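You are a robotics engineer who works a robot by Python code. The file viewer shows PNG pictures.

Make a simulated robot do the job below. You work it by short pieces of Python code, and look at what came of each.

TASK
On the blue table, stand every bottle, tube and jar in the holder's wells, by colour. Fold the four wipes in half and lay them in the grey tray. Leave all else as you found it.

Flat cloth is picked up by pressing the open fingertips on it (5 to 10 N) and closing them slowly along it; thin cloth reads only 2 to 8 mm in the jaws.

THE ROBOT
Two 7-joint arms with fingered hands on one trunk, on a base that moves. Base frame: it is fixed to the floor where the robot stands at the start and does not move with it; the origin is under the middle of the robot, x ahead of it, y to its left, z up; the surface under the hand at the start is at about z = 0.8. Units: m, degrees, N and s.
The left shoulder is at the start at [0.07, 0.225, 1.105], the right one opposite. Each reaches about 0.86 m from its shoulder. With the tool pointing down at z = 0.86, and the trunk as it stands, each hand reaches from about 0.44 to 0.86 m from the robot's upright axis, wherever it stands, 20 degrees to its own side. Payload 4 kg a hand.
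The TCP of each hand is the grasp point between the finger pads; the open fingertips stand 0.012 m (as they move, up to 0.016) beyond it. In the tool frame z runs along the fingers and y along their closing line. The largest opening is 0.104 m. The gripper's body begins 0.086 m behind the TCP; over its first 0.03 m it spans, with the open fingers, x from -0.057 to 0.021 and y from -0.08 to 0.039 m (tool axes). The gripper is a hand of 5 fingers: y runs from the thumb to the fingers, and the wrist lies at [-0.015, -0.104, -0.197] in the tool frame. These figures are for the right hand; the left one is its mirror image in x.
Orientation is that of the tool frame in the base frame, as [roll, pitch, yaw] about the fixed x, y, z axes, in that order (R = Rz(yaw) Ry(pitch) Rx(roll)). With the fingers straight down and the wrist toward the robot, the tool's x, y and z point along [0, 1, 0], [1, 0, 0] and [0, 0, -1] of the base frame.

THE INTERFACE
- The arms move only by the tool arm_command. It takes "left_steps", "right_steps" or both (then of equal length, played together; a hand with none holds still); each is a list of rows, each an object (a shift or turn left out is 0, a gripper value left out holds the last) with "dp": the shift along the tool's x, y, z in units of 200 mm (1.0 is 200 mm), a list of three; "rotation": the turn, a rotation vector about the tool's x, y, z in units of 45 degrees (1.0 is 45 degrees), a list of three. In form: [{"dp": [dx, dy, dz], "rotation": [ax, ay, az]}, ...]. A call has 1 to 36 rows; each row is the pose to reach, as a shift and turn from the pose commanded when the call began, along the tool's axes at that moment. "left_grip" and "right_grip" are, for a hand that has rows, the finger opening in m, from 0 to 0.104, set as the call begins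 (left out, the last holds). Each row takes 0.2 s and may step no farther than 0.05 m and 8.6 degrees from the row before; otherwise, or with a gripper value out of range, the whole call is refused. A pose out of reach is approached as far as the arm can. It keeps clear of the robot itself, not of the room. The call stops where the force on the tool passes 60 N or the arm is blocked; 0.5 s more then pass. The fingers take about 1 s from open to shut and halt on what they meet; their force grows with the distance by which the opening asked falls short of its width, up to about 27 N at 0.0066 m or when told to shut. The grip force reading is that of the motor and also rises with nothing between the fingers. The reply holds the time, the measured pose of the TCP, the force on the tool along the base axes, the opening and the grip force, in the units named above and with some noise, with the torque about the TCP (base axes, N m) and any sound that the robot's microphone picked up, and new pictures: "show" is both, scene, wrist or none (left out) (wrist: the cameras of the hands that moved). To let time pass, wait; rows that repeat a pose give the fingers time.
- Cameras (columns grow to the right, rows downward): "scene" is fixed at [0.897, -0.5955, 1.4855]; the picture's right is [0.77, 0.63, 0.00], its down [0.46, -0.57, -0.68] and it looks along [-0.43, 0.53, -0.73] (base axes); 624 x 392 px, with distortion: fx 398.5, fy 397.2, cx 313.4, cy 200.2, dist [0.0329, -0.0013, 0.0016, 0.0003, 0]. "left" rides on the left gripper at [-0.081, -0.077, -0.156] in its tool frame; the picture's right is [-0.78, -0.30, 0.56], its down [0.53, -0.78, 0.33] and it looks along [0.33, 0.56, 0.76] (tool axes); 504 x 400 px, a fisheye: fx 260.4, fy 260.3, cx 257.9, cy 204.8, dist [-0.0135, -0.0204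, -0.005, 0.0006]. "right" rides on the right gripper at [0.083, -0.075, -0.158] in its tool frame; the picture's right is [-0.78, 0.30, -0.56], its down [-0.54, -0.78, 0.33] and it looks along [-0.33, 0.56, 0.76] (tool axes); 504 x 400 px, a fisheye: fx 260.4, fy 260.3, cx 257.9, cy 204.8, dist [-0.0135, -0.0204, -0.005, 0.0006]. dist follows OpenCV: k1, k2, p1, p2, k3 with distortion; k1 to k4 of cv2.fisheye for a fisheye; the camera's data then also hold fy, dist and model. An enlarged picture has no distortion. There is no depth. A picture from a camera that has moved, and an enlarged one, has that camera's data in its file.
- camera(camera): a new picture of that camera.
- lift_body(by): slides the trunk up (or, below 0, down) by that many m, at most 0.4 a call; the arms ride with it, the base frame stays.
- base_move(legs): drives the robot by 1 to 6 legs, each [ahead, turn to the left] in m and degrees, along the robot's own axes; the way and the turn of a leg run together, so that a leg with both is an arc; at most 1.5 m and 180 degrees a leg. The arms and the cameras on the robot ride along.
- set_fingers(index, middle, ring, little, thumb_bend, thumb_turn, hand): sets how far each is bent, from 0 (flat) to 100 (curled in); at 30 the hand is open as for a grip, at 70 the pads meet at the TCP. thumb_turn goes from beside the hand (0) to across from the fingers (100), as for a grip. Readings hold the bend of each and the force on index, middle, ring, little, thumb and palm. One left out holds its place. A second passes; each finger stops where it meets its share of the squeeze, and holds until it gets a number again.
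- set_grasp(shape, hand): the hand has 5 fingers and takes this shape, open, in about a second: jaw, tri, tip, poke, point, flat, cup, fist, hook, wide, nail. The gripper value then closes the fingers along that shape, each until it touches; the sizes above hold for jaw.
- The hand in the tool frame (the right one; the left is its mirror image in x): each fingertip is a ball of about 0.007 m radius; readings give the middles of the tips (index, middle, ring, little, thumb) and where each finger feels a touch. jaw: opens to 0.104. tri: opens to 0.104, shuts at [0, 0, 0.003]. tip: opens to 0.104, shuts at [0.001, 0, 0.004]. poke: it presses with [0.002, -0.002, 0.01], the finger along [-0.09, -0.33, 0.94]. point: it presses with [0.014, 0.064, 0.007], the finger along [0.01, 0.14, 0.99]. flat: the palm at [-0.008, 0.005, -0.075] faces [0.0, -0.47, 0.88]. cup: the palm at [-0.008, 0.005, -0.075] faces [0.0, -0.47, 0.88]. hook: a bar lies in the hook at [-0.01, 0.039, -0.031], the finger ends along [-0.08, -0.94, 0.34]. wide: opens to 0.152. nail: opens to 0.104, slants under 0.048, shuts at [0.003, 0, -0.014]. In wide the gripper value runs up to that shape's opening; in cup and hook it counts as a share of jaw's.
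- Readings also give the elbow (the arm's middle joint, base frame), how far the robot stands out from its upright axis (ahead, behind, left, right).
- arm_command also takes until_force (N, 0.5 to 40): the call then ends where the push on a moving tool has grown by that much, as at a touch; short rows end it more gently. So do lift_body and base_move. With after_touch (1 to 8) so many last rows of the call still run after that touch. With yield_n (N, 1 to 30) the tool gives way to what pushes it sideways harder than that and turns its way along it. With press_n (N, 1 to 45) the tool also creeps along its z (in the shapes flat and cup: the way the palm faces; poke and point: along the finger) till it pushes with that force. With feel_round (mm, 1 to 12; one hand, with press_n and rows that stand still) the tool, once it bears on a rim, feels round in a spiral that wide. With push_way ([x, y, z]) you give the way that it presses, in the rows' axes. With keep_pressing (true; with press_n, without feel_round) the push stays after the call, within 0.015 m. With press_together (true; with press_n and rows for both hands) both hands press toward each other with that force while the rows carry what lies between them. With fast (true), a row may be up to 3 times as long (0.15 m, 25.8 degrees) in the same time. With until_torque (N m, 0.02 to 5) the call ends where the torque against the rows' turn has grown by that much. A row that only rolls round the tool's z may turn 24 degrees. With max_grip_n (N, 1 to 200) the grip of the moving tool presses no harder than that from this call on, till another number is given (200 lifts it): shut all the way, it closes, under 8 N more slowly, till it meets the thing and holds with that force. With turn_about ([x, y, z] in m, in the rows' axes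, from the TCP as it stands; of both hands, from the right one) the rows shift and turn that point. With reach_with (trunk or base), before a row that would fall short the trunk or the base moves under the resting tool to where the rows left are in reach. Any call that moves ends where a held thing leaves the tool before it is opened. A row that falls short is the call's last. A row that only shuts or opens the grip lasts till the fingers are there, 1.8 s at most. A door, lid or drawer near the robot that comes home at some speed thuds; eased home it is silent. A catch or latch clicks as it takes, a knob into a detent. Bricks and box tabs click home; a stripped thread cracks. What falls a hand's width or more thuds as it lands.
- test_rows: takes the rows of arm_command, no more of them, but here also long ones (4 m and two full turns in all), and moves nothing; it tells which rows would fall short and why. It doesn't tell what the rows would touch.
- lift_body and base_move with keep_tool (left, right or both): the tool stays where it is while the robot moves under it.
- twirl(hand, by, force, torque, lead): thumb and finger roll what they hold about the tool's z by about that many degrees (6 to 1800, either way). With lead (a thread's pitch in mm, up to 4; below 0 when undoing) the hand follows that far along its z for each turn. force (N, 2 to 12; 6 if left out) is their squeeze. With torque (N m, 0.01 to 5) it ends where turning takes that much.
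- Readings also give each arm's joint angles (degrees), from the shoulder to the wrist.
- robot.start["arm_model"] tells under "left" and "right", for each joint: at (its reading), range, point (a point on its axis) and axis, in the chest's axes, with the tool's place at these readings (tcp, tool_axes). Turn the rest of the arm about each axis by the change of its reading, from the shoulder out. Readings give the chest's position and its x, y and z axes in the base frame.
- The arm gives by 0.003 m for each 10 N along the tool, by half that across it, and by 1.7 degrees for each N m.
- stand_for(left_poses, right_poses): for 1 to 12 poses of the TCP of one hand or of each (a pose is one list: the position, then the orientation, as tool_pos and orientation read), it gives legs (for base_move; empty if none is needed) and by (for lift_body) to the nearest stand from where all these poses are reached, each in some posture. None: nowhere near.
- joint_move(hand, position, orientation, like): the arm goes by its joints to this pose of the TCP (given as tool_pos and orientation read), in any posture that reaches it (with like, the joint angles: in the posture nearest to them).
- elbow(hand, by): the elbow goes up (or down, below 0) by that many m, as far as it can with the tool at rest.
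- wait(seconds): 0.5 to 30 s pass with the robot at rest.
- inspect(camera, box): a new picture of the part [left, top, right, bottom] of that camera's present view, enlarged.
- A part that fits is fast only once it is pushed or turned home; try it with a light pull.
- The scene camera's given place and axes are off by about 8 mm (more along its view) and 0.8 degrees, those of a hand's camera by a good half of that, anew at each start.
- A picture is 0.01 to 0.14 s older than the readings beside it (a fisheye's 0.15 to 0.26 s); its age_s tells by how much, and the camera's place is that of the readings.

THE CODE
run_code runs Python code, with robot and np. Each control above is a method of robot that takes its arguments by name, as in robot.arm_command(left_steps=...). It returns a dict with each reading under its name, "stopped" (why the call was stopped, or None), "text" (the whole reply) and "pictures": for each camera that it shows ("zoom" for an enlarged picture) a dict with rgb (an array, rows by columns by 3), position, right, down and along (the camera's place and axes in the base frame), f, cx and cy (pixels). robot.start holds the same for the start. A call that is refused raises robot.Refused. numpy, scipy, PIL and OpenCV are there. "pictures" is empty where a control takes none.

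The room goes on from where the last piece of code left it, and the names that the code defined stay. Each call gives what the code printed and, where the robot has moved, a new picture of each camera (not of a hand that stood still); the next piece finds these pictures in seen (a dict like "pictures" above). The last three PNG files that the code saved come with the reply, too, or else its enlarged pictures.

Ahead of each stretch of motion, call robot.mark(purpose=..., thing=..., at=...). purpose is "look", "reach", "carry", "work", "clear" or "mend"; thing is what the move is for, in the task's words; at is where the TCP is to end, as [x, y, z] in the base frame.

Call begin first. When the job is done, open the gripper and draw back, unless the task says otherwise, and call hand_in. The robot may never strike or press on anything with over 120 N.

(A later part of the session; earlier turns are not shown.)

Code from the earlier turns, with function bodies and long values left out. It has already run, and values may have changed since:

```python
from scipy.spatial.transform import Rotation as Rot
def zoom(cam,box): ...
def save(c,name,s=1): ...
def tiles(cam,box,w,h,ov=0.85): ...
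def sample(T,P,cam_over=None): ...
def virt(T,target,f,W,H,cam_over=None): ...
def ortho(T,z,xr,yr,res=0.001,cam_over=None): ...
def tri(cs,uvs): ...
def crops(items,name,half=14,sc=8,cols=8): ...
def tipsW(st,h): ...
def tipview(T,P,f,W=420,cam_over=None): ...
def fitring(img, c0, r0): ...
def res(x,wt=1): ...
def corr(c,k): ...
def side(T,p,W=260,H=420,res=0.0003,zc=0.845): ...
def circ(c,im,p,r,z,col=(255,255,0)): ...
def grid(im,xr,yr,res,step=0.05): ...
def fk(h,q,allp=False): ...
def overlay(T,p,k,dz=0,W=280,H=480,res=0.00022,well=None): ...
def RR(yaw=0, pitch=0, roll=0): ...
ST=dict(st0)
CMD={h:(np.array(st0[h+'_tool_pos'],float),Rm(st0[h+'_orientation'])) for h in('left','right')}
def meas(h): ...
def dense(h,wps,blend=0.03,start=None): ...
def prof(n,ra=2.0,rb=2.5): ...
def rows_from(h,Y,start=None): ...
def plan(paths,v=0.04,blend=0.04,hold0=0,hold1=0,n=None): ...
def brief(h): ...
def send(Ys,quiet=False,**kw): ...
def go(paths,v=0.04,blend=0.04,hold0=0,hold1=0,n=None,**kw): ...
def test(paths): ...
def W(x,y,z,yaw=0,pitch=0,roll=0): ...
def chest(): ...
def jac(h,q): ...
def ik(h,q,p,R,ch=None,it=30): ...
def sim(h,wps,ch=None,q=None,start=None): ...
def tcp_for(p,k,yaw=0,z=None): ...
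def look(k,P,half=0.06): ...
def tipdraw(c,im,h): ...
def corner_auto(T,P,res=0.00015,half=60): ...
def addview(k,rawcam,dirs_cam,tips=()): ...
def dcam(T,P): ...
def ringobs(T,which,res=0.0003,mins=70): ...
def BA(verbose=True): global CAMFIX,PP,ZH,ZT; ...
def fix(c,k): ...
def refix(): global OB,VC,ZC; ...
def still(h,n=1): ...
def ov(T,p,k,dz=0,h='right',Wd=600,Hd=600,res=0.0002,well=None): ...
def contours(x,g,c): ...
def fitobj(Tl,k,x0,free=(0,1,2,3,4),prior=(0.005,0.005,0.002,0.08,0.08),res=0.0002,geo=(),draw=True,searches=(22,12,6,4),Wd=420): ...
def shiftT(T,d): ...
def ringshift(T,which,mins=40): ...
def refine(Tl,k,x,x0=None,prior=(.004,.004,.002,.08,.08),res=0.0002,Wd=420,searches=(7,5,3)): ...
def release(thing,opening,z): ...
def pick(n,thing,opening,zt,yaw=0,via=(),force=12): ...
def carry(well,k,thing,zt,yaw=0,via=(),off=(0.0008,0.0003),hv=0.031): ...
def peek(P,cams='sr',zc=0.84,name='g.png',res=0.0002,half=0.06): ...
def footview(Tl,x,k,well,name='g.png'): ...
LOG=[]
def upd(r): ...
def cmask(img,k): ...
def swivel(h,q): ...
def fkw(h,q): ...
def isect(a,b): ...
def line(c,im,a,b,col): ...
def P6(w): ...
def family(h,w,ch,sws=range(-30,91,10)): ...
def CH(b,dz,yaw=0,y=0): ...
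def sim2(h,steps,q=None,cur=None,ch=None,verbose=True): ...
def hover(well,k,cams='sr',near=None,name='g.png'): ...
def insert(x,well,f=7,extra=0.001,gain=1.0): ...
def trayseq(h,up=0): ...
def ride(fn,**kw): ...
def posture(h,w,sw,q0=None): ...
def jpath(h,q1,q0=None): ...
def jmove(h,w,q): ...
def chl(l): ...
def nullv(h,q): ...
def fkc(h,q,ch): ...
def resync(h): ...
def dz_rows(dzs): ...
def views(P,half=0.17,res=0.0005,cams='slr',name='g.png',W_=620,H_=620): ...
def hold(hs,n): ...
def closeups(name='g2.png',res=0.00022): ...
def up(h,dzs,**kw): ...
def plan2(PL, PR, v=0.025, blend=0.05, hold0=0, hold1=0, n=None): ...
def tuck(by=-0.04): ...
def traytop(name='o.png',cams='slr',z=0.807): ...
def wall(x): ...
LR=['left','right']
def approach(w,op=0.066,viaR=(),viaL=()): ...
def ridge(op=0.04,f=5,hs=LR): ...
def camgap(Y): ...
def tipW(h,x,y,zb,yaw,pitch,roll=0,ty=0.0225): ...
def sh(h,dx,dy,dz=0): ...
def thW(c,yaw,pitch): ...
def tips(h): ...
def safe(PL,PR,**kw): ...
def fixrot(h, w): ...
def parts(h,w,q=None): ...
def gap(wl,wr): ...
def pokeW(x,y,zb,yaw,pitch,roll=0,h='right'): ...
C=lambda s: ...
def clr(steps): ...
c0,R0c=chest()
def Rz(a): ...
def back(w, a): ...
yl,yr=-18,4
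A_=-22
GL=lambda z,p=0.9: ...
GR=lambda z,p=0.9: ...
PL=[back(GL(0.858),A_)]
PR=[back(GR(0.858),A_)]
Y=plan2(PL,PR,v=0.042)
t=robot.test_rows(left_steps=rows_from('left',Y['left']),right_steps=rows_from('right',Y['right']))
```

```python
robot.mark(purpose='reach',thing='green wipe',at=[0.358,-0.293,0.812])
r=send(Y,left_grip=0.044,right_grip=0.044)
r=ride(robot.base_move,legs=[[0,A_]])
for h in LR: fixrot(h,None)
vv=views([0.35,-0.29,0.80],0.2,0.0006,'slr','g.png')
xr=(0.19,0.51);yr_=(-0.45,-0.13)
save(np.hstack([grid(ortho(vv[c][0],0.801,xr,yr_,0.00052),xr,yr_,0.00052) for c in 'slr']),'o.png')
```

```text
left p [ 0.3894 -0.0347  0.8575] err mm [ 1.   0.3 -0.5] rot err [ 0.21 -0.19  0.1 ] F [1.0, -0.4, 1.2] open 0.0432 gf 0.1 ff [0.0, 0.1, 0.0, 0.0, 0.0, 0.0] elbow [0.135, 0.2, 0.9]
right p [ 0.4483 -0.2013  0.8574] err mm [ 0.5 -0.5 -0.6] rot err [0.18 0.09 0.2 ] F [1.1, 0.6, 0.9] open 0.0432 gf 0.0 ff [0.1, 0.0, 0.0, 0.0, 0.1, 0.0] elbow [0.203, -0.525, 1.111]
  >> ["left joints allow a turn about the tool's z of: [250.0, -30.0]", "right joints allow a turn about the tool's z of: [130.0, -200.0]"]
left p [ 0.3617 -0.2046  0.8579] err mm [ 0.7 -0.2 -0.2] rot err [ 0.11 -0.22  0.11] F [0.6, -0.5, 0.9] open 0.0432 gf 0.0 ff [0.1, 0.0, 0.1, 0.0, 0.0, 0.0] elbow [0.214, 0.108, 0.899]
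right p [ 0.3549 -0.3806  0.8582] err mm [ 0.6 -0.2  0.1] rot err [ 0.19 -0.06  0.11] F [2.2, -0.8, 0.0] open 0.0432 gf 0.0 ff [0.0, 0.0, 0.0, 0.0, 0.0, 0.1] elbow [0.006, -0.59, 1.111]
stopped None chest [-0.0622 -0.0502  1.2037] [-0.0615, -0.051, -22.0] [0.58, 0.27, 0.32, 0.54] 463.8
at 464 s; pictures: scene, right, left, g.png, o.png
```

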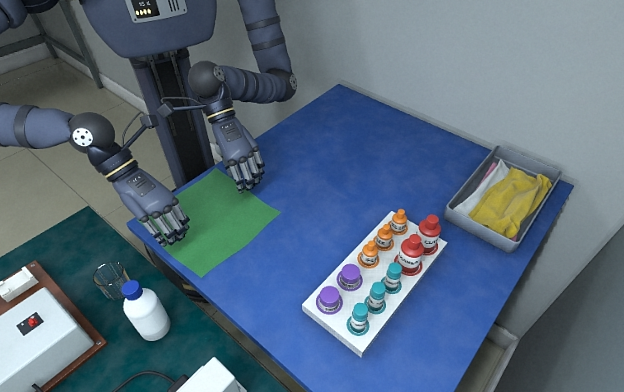

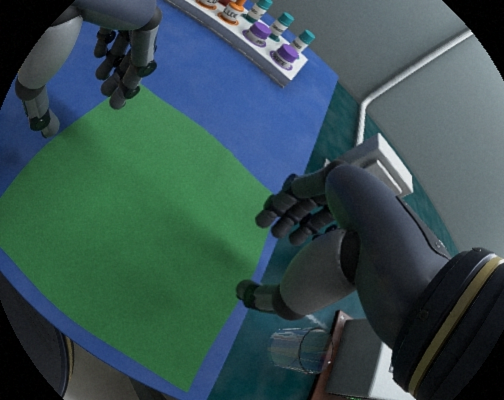

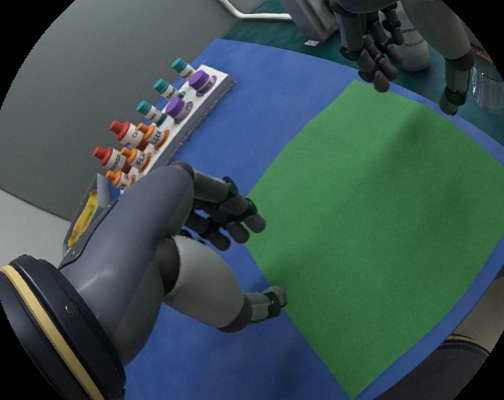

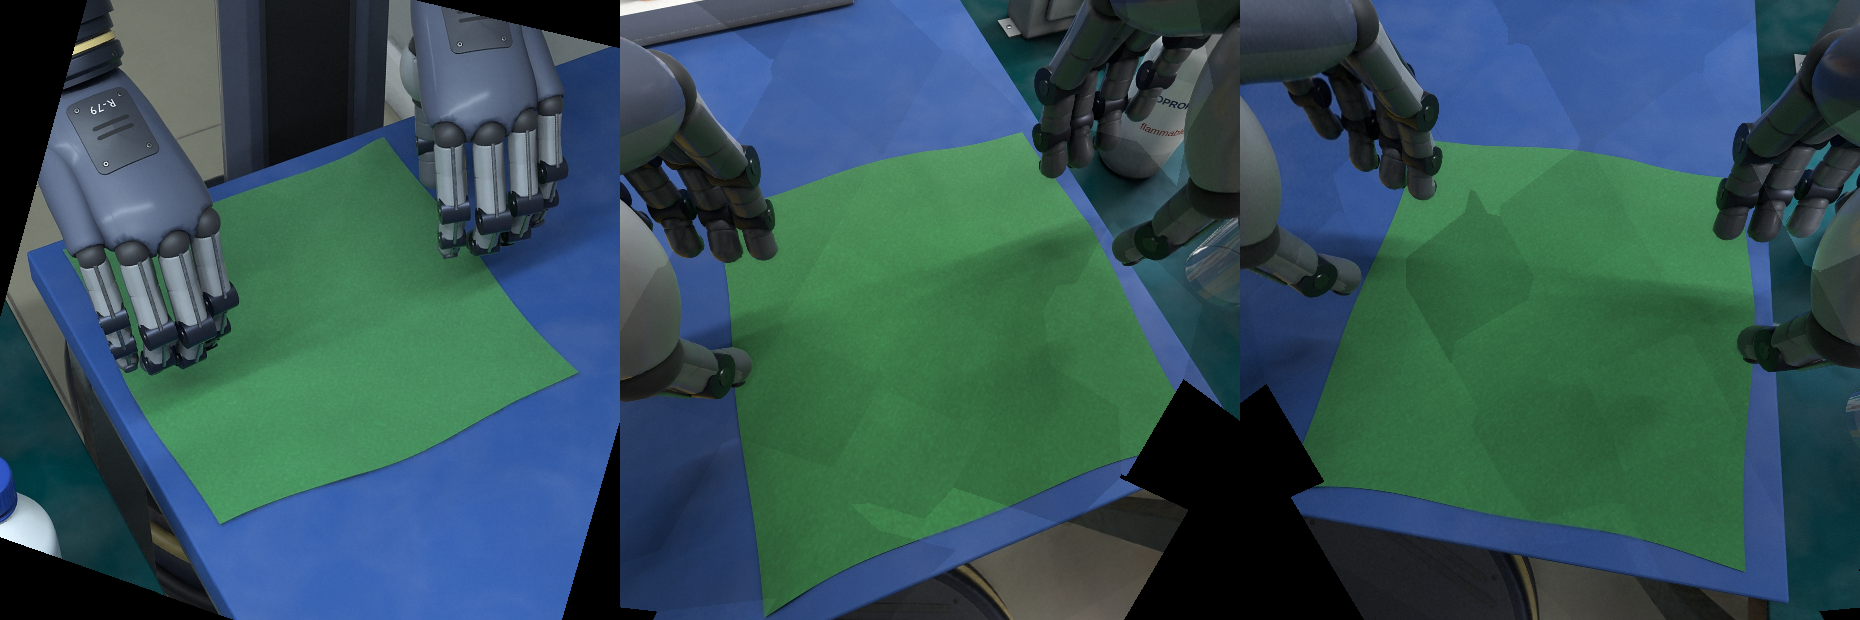

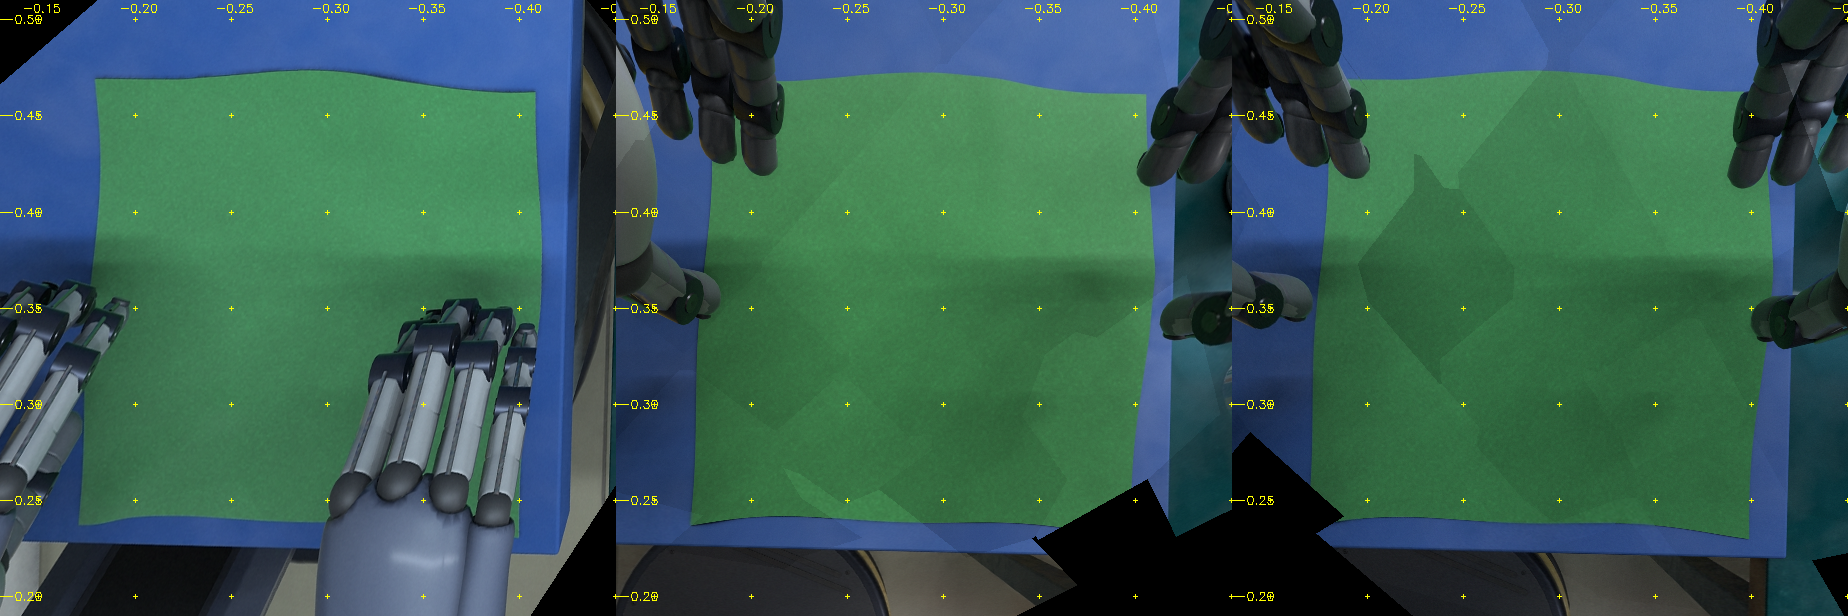

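```python
r=send(plan2([GL(0.8135,1.0)],[GR(0.8135,1.0)],v=0.016))
r=send(plan2([GL(0.812,1.0)],[GR(0.812,1.0)],n=1,hold1=3),press_n=6)
for h in LR: resync(h); print(tips(h))
closeups()
```

```text
left p [ 0.3607 -0.2044  0.8132] err mm [-0.3  0.6 -0.3] rot err [ 0.19 -0.06  0.2 ] F [0.7, -0.3, -0.4] open 0.0432 gf 0.0 ff [0.0, 0.1, 0.0, 0.1, 0.0, 0.0] elbow [0.199, 0.123, 0.893]
right p [ 0.3544 -0.3806  0.8131] err mm [ 0.4  0.4 -0.4] rot err [0.19 0.11 0.2 ] F [1.3, -0.1, 0.4] open 0.0432 gf 0.2 ff [0.0, 0.1, 0.0, 0.0, 0.1, 0.0] elbow [0.007, -0.582, 1.089]
  >> ["left joints allow a turn about the tool's z of: [250.0, -40.0]", "right joints allow a turn about the tool's z of: [140.0, -30.0]"]
left p [ 0.3606 -0.2051  0.8127] err mm [-0.4 -0.1  0.7] rot err [0.03 0.1  0.2 ] F [0.4, -0.8, 7.7] open 0.0429 gf 0.0 ff [0.0, 0.0, 0.0, 0.1, 0.4, 0.0] elbow [0.199, 0.123, 0.893]
right p [ 0.3543 -0.3803  0.8123] err mm [0.3 0.7 0.3] rot err [0.19 0.11 0.2 ] F [1.3, -0.2, 7.0] open 0.0436 gf 0.1 ff [0.0, 0.0, 0.0, 0.0, 0.1, 0.0] elbow [0.007, -0.581, 1.089]
  >> ["left joints allow a turn about the tool's z of: [250.0, -40.0]", "right joints allow a turn about the tool's z of: [140.0, -30.0]"]
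[[0.3868, -0.2194, 0.8094], [0.3916, -0.204, 0.8095], [0.332, -0.1953, 0.8092]]
[[0.3825, -0.3721, 0.8088], [0.3841, -0.3889, 0.808], [0.3247, -0.3823, 0.809]]
at 466 s; pictures: scene, right, left, g2.png
```

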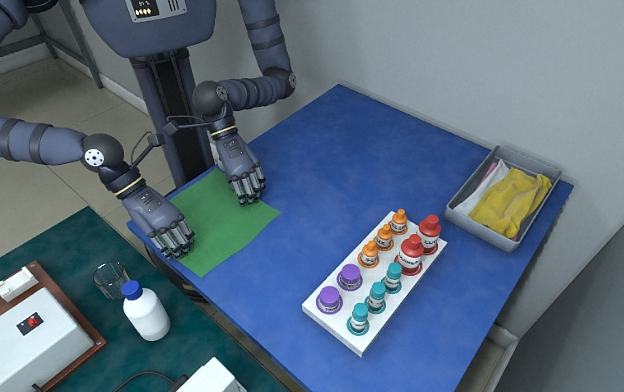

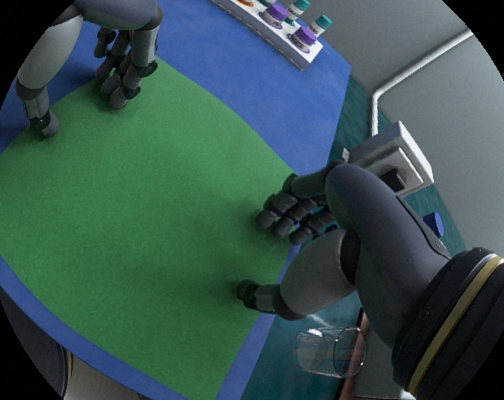

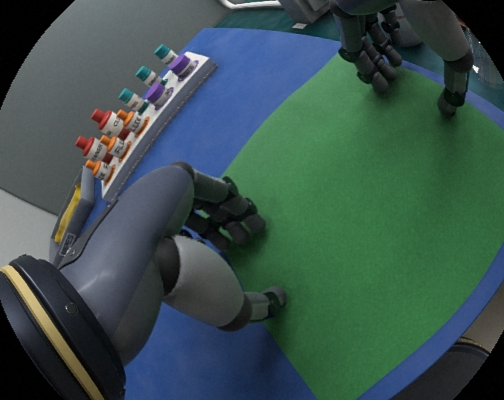

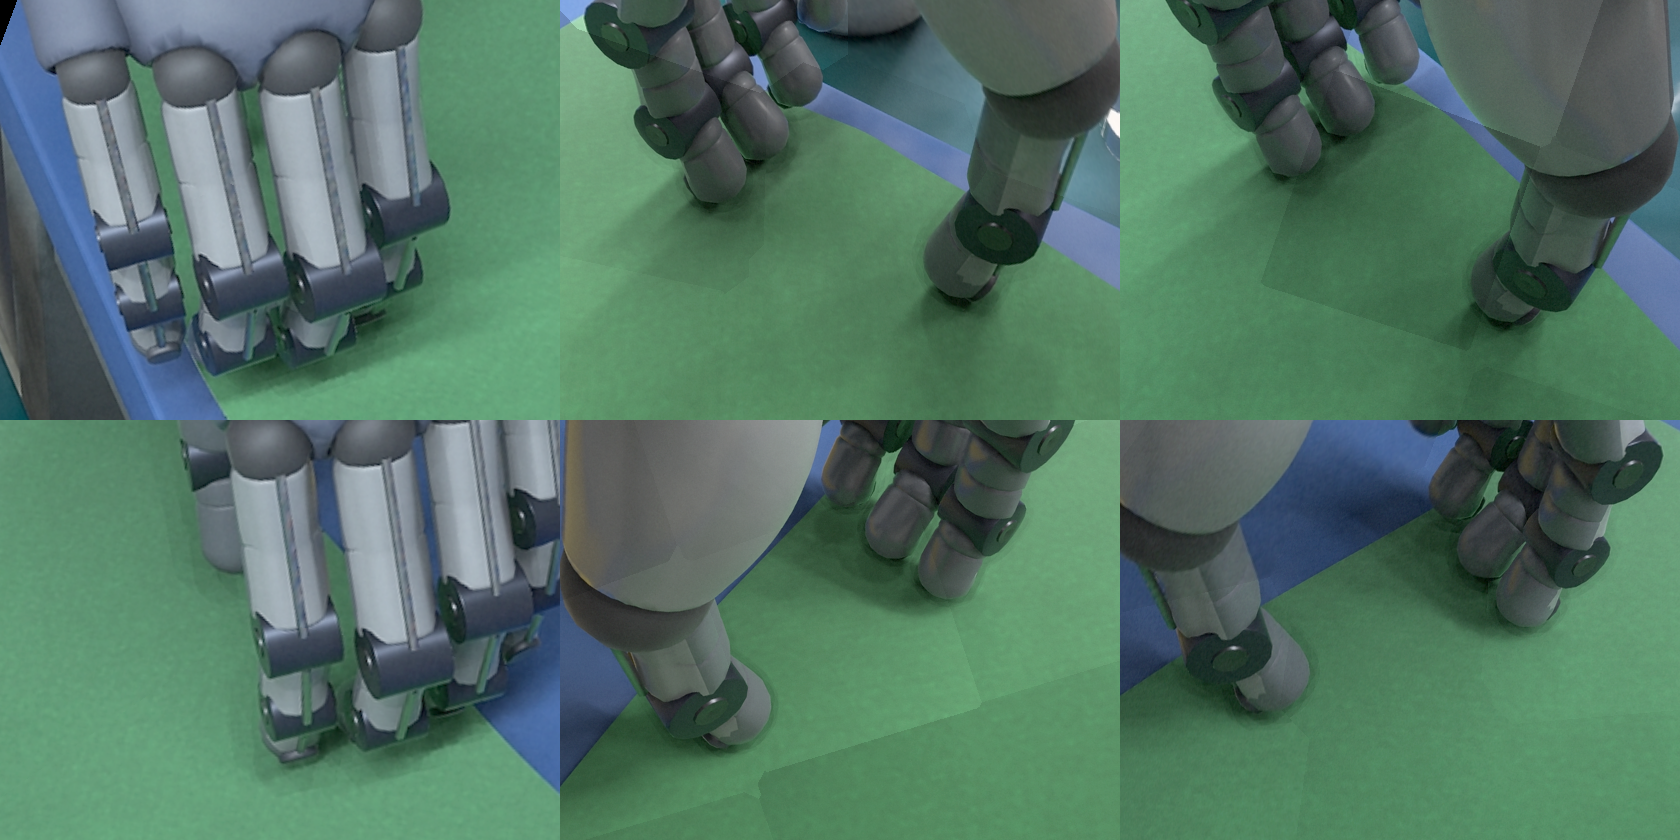

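```python
for h in LR: print(h,ST[h+'_wrist_torque'],ST[h+'_contact_force'],ST.get(h+'_mean force'),ST.get(h+'_touch'),ST[h+'_orientation'])
print(len(LOG), str(LOG[-3])[:1500])
```

```text
left [0.19, 0.39, -0.07] [0.4, -0.8, 7.7] [0.54, -0.33, 7.44] [None, None, None, None, [-0.0026, -0.0327, 0.012]] [179.1, 0.0, 72.2]
right [0.26, 0.53, 0.13] [1.3, -0.2, 7.0] [1.09, -0.11, 6.76] [[0.0009, 0.0031, 0.011], None, None, None, None] [179.1, -0.2, 94.2]
188 {'stopped': None, 'time': 463.8, 'left_tool_pos': [0.3617, -0.2046, 0.8579], 'left_orientation': [178.9, -0.2, 72.2], 'left_contact_force': [0.6, -0.5, 0.9], 'left_wrist_torque': [0.2, 0.11, -0.17], 'left_opening': 0.0432, 'left_gripper_force': 0.0, 'left_shape': 'jaw', 'left_bend': [53.0, 53.0, 53.0, 53.0, 53.0, 100.0], 'left_finger forces': [0.1, 0.0, 0.1, 0.0, 0.0, 0.0], 'left_fingertips': [[-0.0056, 0.0293, 0.0038], [0.0105, 0.0291, 0.0037], [0.0263, 0.0304, -0.0004], [0.0427, 0.0307, -0.0121], [0.0006, -0.0303, 0.003]], 'left_joint angles': [20.4, 6.8, -48.6, 116.4, -10.8, -101.5, 49.7], 'left_elbow': [0.214, 0.108, 0.899], 'right_tool_pos': [0.3549, -0.3806, 0.8582], 'right_orientation': [179.0, -0.2, 94.2], 'right_contact_force': [2.2, -0.8, 0.0], 'right_wrist_torque': [0.25, 0.41, 0.31], 'right_opening': 0.0432, 'right_gripper_force': 0.0, 'right_shape': 'jaw', 'right_bend': [54.0, 53.0, 53.0, 53.0, 53.0, 100.0], 'right_finger forces': [0.0, 0.0, 0.0, 0.0, 0.0, 0.1], 'right_fingertips': [[0.0061, 0.0287, 0.004], [-0.0108, 0.029, 0.0047], [-0.0281, 0.03, -0.0002], [-0.0417, 0.0314, -0.0124], [0.0002, -0.0297, 0.0028]], 'right_joint angles': [64.3, 52.7, -86.9, 114.2, 40.8, -52.0, 48.5], 'right_elbow': [0.006, -0.59, 1.111], 'trunk travel left (down, up)': [-0.699, 0.241], 'robot x, y, heading': [-0.0615, -0.051,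 -22.0], 'stands out': [0.58, 0.27, 0.32, 0.54], 'chest position': [-0.0622, -0.0502, 1.2037], 'chest axes': [[0.9277, -0.3734, 0.0], [0.3734, 0.9277, 0.0005],
at 466 s; pictures: none, as the robot has not moved
```

```python
for l in LOG[-2:]:
    print({k:l.get(k) for k in ('time','left_wrist_torque','left_contact_force','right_wrist_torque','right_contact_force')})
for h in LR:
    p,R=meas(h); dT=np.array(LOG[-1][h+'_wrist_torque'])-LOG[-2][h+'_wrist_torque']; dF=np.array(LOG[-1][h+'_contact_force'])-LOG[-2][h+'_contact_force']
    cop=np.array([-dT[1]/dF[2],dT[0]/dF[2],0]); print(h,dT,dF,'cop tool',(R.T@cop).round(4))
```

```text
{'time': 465.2, 'left_wrist_torque': [0.15, 0.16, -0.15], 'left_contact_force': [0.7, -0.3, -0.4], 'right_wrist_torque': [0.1, 0.22, 0.1], 'right_contact_force': [1.3, -0.1, 0.4]}
{'time': 466.3, 'left_wrist_torque': [0.19, 0.39, -0.07], 'left_contact_force': [0.4, -0.8, 7.7], 'right_wrist_torque': [0.26, 0.53, 0.13], 'right_contact_force': [1.3, -0.2, 7.0]}
left [0.04 0.23 0.08] [-0.3 -0.5  8.1] cop tool [-0.004  -0.0285 -0.0004]
right [0.16 0.31 0.03] [ 0.  -0.1  6.6] cop tool [ 0.0276 -0.0451 -0.0006]
at 466 s; pictures: none, as the robot has not moved
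```

```python
robot.mark(purpose='work',thing='green wipe',at=[0.337,-0.29,0.812])
def gw(h,yaw,s,p): 
    d=-s*np.array([np.cos(np.radians(yaw)),np.sin(np.radians(yaw)),0]); return (CMD[h][0]+d,RR(yaw,p))
r=send(plan2([gw('left',yl,0,-0.2)],[gw('right',yr,0,0.0)],n=1),quiet=True)
for h in LR: brief(h); print(ST[h+'_wrist_torque'],tips(h))
r=send(plan2([gw('left',yl,0.02,-0.2)],[gw('right',yr,0.02,0.0)],n=7,hold1=3),left_grip=0.0,right_grip=0.0,max_grip_n=4)
for h in LR: print(ST[h+'_bend'],tips(h))
closeups()
vv=views([0.35,-0.29,0.80],0.2,0.0006,'slr','g.png')
save(np.hstack([grid(ortho(vv[c][0],0.801,xr,yr_,0.00052),xr,yr_,0.00052) for c in 'slr']),'o.png')
```

```text
>> ["left joints allow a turn about the tool's z of: [250.0, -40.0]", "right joints allow a turn about the tool's z of: [140.0, -30.0]"]
left p [ 0.3612 -0.2051  0.8123] err mm [ 0.6  0.  -0.4] rot err [-0.13 -0.06  0.2 ] F [0.2, -0.6, 5.8] open 0.0429 gf 0.0 ff [0.0, 0.1, 0.0, 0.1, 0.0, 0.0] elbow [0.2, 0.121, 0.893]
[0.12, 0.14, -0.1] [[0.3874, -0.2194, 0.8085], [0.3913, -0.2039, 0.8086], [0.3325, -0.1953, 0.8094]]
right p [ 0.3545 -0.3804  0.812 ] err mm [ 0.2 -0.1 -0.3] rot err [ 0.01 -0.1   0.3 ] F [2.3, -1.2, 3.8] open 0.0442 gf 0.1 ff [0.1, 0.1, 0.0, 0.1, 0.0, 0.1] elbow [0.01, -0.581, 1.089]
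[0.14, 0.37, 0.2] [[0.3827, -0.3722, 0.8081], [0.3842, -0.389, 0.8074], [0.3249, -0.3824, 0.8091]]
left p [ 0.3395 -0.199   0.8131] err mm [-2.1 -0.1  0.4] rot err [-0.19  0.06  0.1 ] F [-3.4, 1.9, 9.5] open 0.0106 gf 4.0 ff [0.1, 0.0, 0.1, 0.1, 4.8, 0.1] elbow [0.188, 0.127, 0.889]
right p [ 0.3322 -0.3809  0.8127] err mm [-2.1  0.8  0.4] rot err [0.09 0.11 0.3 ] F [-1.5, -0.5, 5.6] open 0.0116 gf 3.6 ff [0.0, 0.0, 0.0, 0.0, 1.2, 0.0] elbow [-0.007, -0.586, 1.091]
  >> ["left joints allow a turn about the tool's z of: [250.0, -40.0]", "right joints allow a turn about the tool's z of: [130.0, -30.0]"]
[53.0, 64.0, 72.0, 72.0, 70.0, 100.0] [[0.3656, -0.2133, 0.8092], [0.3568, -0.1935, 0.8091], [0.3324, -0.1957, 0.8082]]
[65.0, 56.0, 70.0, 71.0, 70.0, 100.0] [[0.3456, -0.3736, 0.8094], [0.3582, -0.3898, 0.8086], [0.3253, -0.3817, 0.8084]]
at 471 s; pictures: scene, right, left, g2.png, g.png, o.png
```

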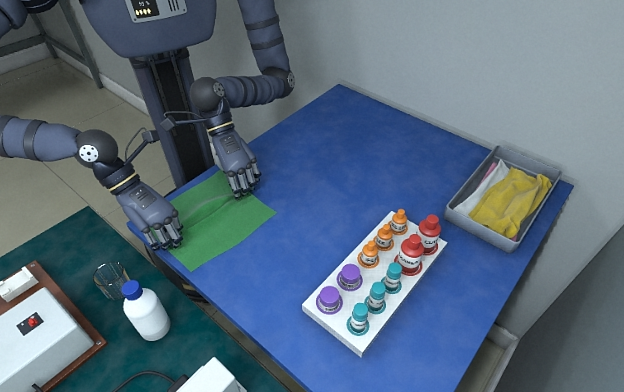

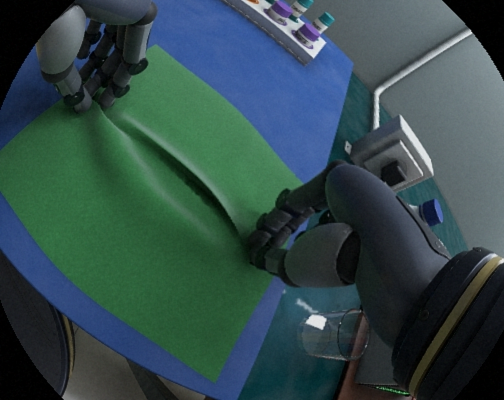

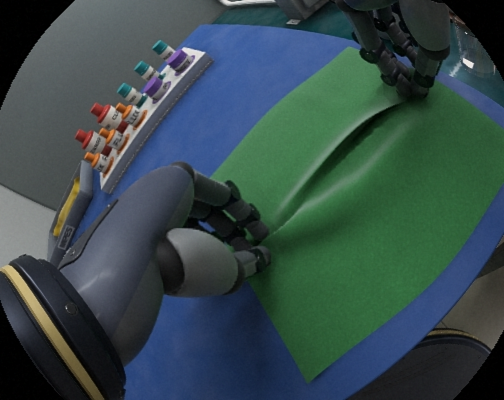

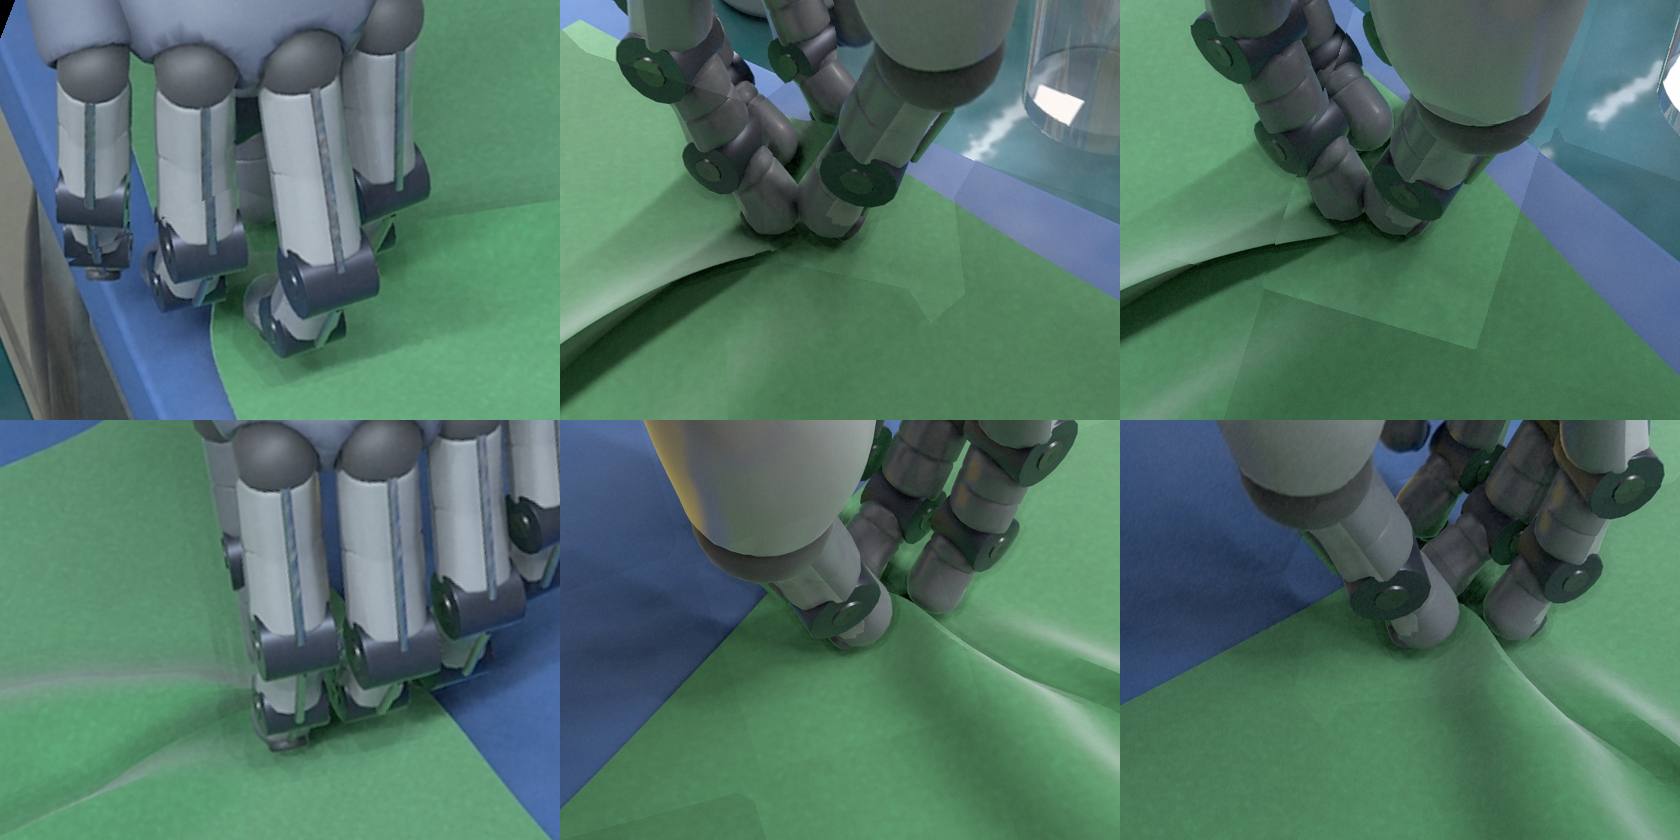

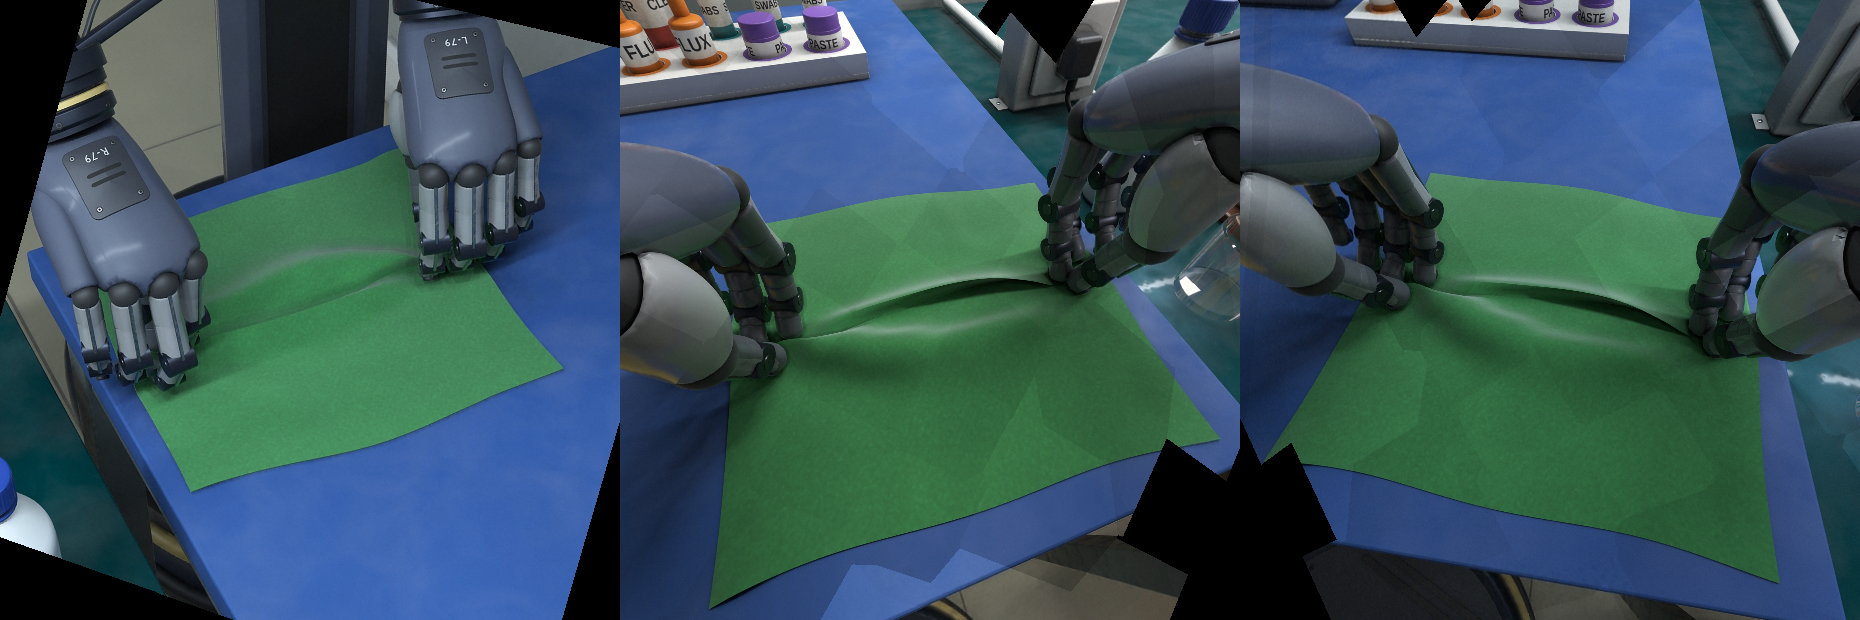

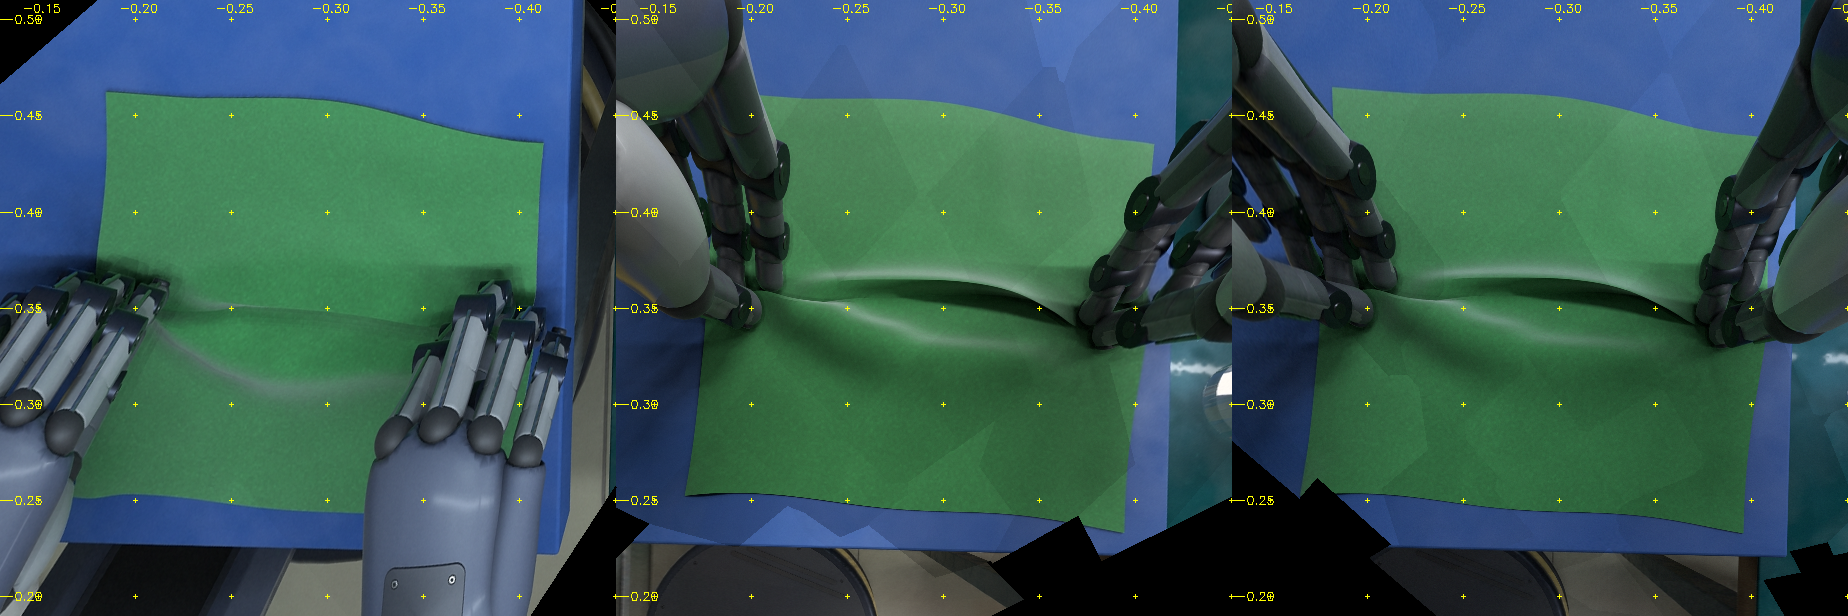

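```python
r=send(dz_rows([0,0,0,0]),left_grip=0.0,right_grip=0.0,max_grip_n=7.5)
for h in LR: print(ST[h+'_bend'],tips(h))
closeups()
vv=views([0.35,-0.29,0.80],0.2,0.0006,'slr','g.png')
save(np.hstack([grid(ortho(vv[c][0],0.801,xr,yr_,0.00052),xr,yr_,0.00052) for c in 'slr']),'o.png')
```

```text
left p [ 0.3426 -0.1995  0.8114] err mm [ 1.  -0.6 -1.3] rot err [-0.31 -0.32  0.2 ] F [0.3, -0.3, 5.2] open 0.0079 gf 7.8 ff [0.1, 0.0, 0.0, 0.0, 0.0, 0.0] elbow [0.188, 0.128, 0.889]
right p [ 0.3363 -0.3815  0.8123] err mm [2.  0.2 0. ] rot err [ 0.02 -0.3   0.4 ] F [2.1, 0.2, 5.1] open 0.0 gf 7.0 ff [0.1, 0.0, 0.0, 0.1, 0.0, 0.0] elbow [-0.006, -0.586, 1.091]
  >> ["left joints allow a turn about the tool's z of: [250.0, -40.0]", "right joints allow a turn about the tool's z of: [130.0, -30.0]"]
[60.0, 66.0, 65.0, 65.0, 70.0, 100.0] [[0.3605, -0.2118, 0.808], [0.3583, -0.1931, 0.8086], [0.3475, -0.2021, 0.8111]]
[69.0, 70.0, 72.0, 72.0, 70.0, 100.0] [[0.34, -0.3745, 0.8072], [0.345, -0.392, 0.8084], [0.3356, -0.3849, 0.809]]
at 472 s; pictures: scene, g2.png, g.png, o.png
```

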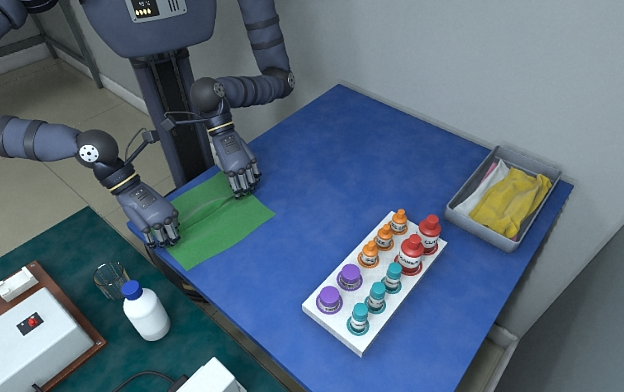

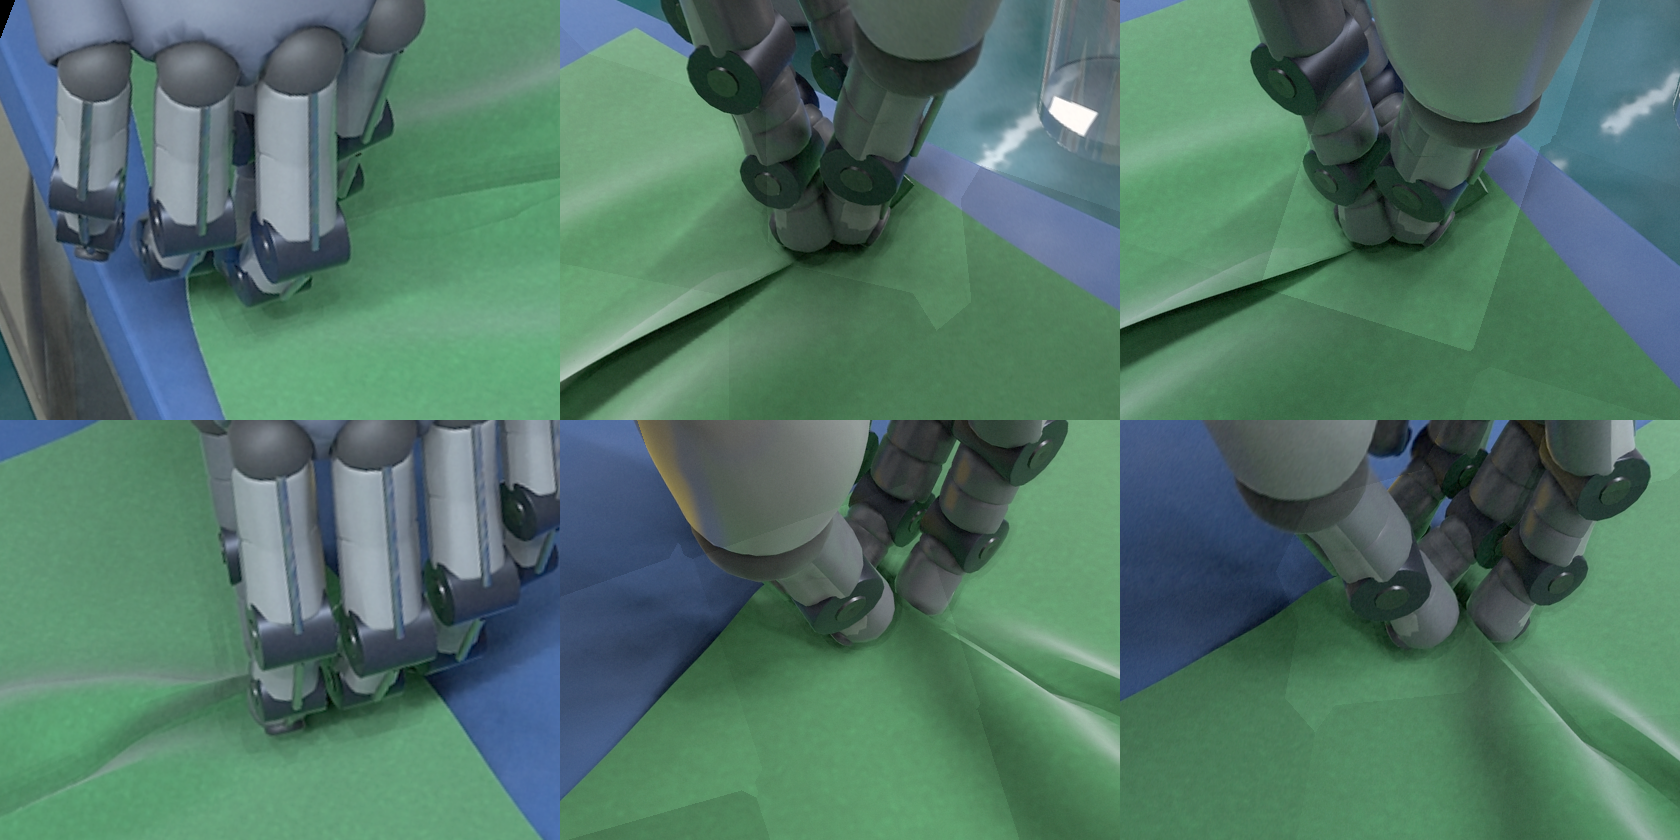

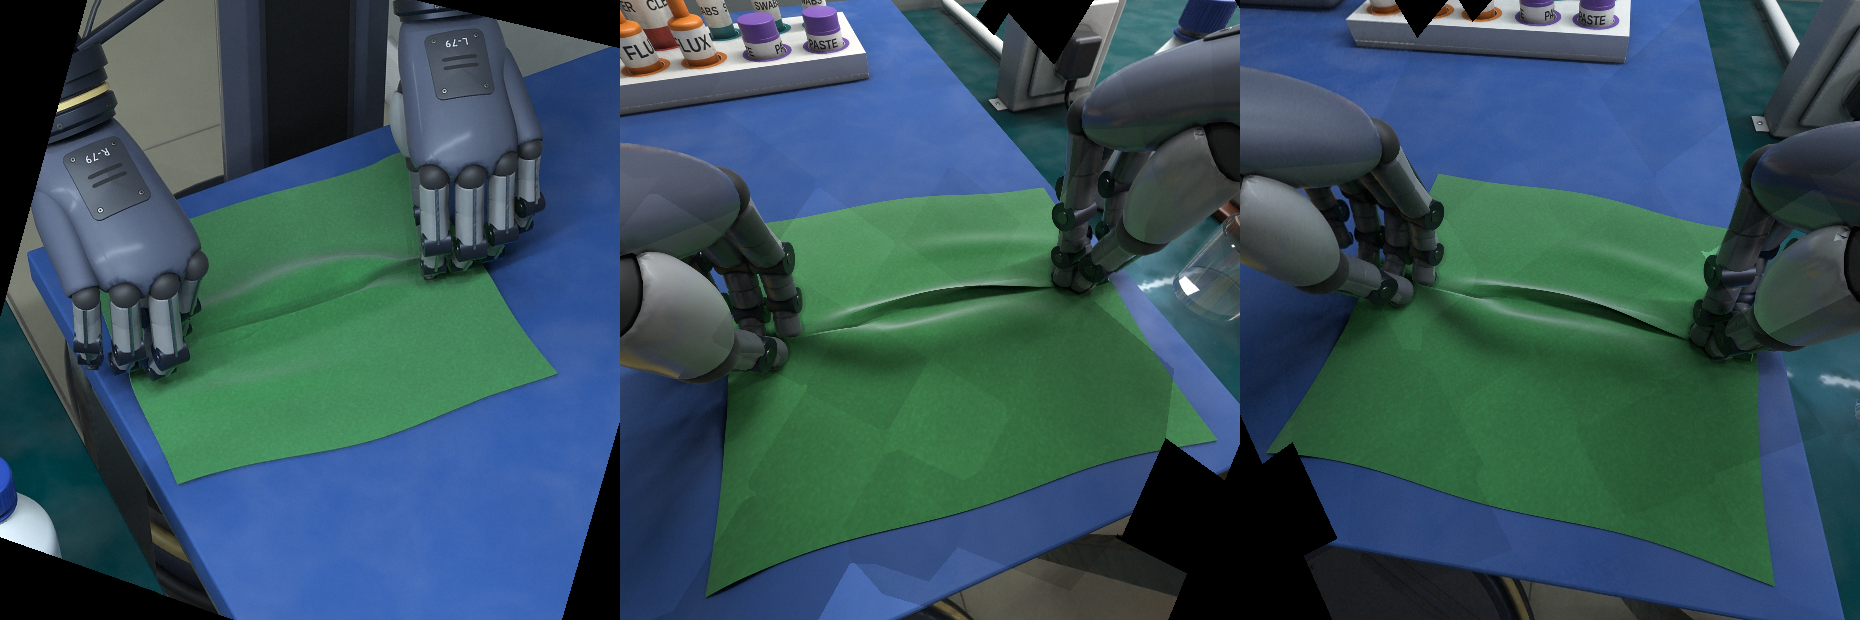

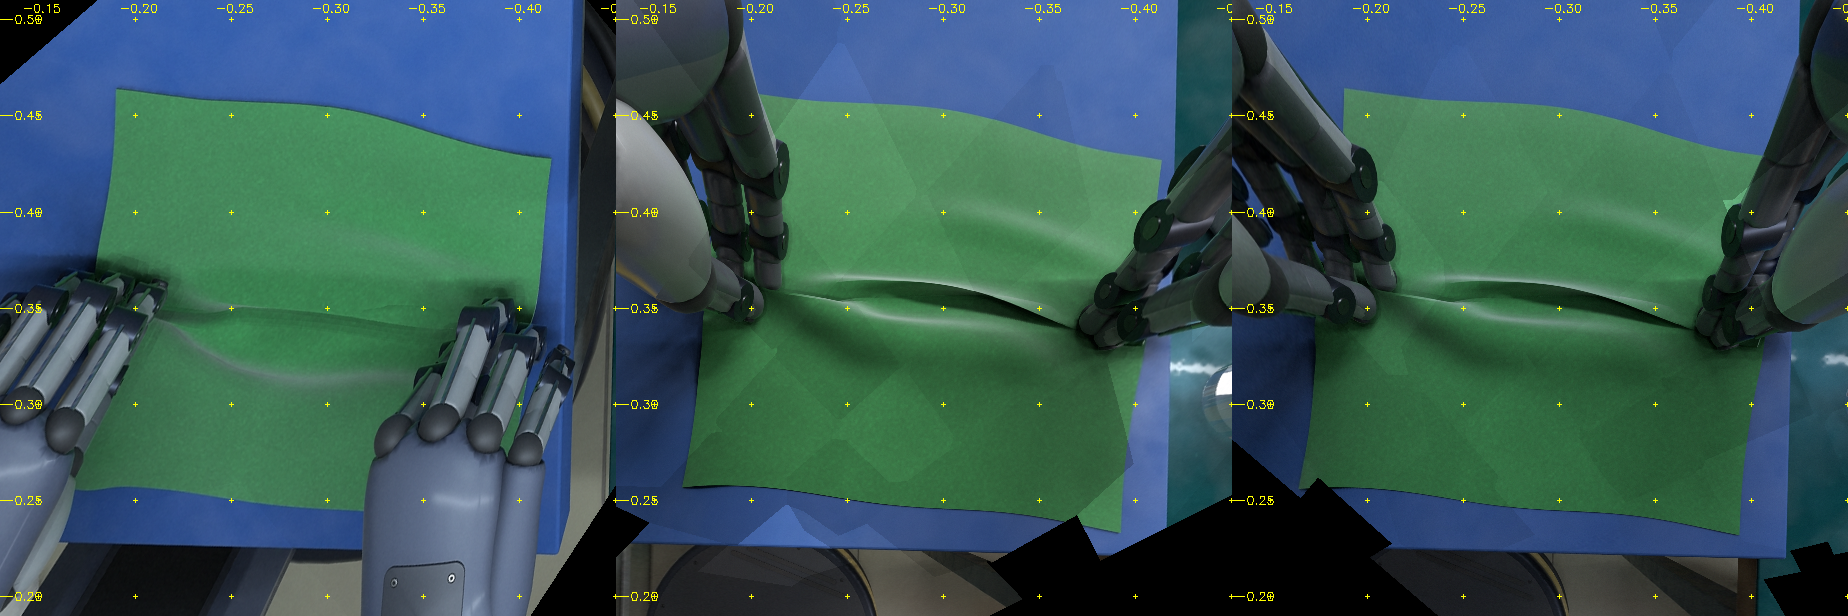

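```python
r=send(dz_rows([0,0.0003,0.001,0.002]),left_grip=0.0,right_grip=0.0,max_grip_n=25)
for h in LR: print(ST[h+'_bend'],tips(h)); fixrot(h,None)
closeups('g1.png')
robot.mark(purpose='carry',thing='green wipe',at=[0.34,-0.29,0.842])
r=send(plan2([W(0.344,-0.201,0.842,yl,1)],[W(0.338,-0.380,0.842,yr,1)],v=0.009))
closeups()
vv=views([0.35,-0.29,0.81],0.2,0.0006,'slr','g.png')
```

```text
left p [ 0.3422 -0.1989  0.8116] err mm [ 0.6  0.  -3.1] rot err [-0.28 -0.22  0.2 ] F [0.7, 1.2, 1.3] open 0.0073 gf 24.8 ff [0.1, 0.0, 0.0, 0.0, 0.1, 0.1] elbow [0.188, 0.129, 0.889]
right p [ 0.3349 -0.3806  0.813 ] err mm [ 0.6  1.1 -1.3] rot err [ 0.02 -0.3   0.4 ] F [0.8, -0.5, 1.5] open 0.0 gf 25.4 ff [0.1, 0.0, 0.0, 0.1, 0.0, 0.1] elbow [-0.007, -0.586, 1.091]
STOPPED stopped in row 4 (right hand): the held thing left the tool; the commanded pose is now the measured one
  >> ["left joints allow a turn about the tool's z of: [260.0, -40.0]", "right joints allow a turn about the tool's z of: [130.0, -30.0]", 'stopped in row 4 (right hand): the held thing left the tool; the commanded pose is now the measured one']
[60.0, 69.0, 65.0, 65.0, 70.0, 100.0] [[0.3601, -0.2112, 0.8082], [0.355, -0.1918, 0.8103], [0.3504, -0.2019, 0.8114]]
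[71.0, 68.0, 72.0, 72.0, 70.0, 100.0] [[0.3343, -0.3737, 0.81], [0.3451, -0.3926, 0.8086], [0.3405, -0.3832, 0.8126]]
left p [ 0.3443 -0.2018  0.8415] err mm [ 0.3 -0.8 -0.5] rot err [0.06 0.19 0.1 ] F [0.7, 0.8, 0.0] open 0.0073 gf 24.5 ff [0.0, 0.0, 0.1, 0.0, 0.0, 0.0] elbow [0.196, 0.115, 0.892]
right p [ 0.3383 -0.3804  0.8409] err mm [ 0.3 -0.4 -1.1] rot err [-0.02  0.3  -0.1 ] F [2.5, -0.3, 0.0] open 0.0 gf 24.9 ff [0.0, 0.0, 0.0, 0.0, 0.0, 0.0] elbow [-0.007, -0.59, 1.101]
  >> ["left joints allow a turn about the tool's z of: [260.0, -30.0]", "right joints allow a turn about the tool's z of: [130.0, -200.0]"]
at 478 s; pictures: scene, right, left, g1.png, g2.png, g.png
```

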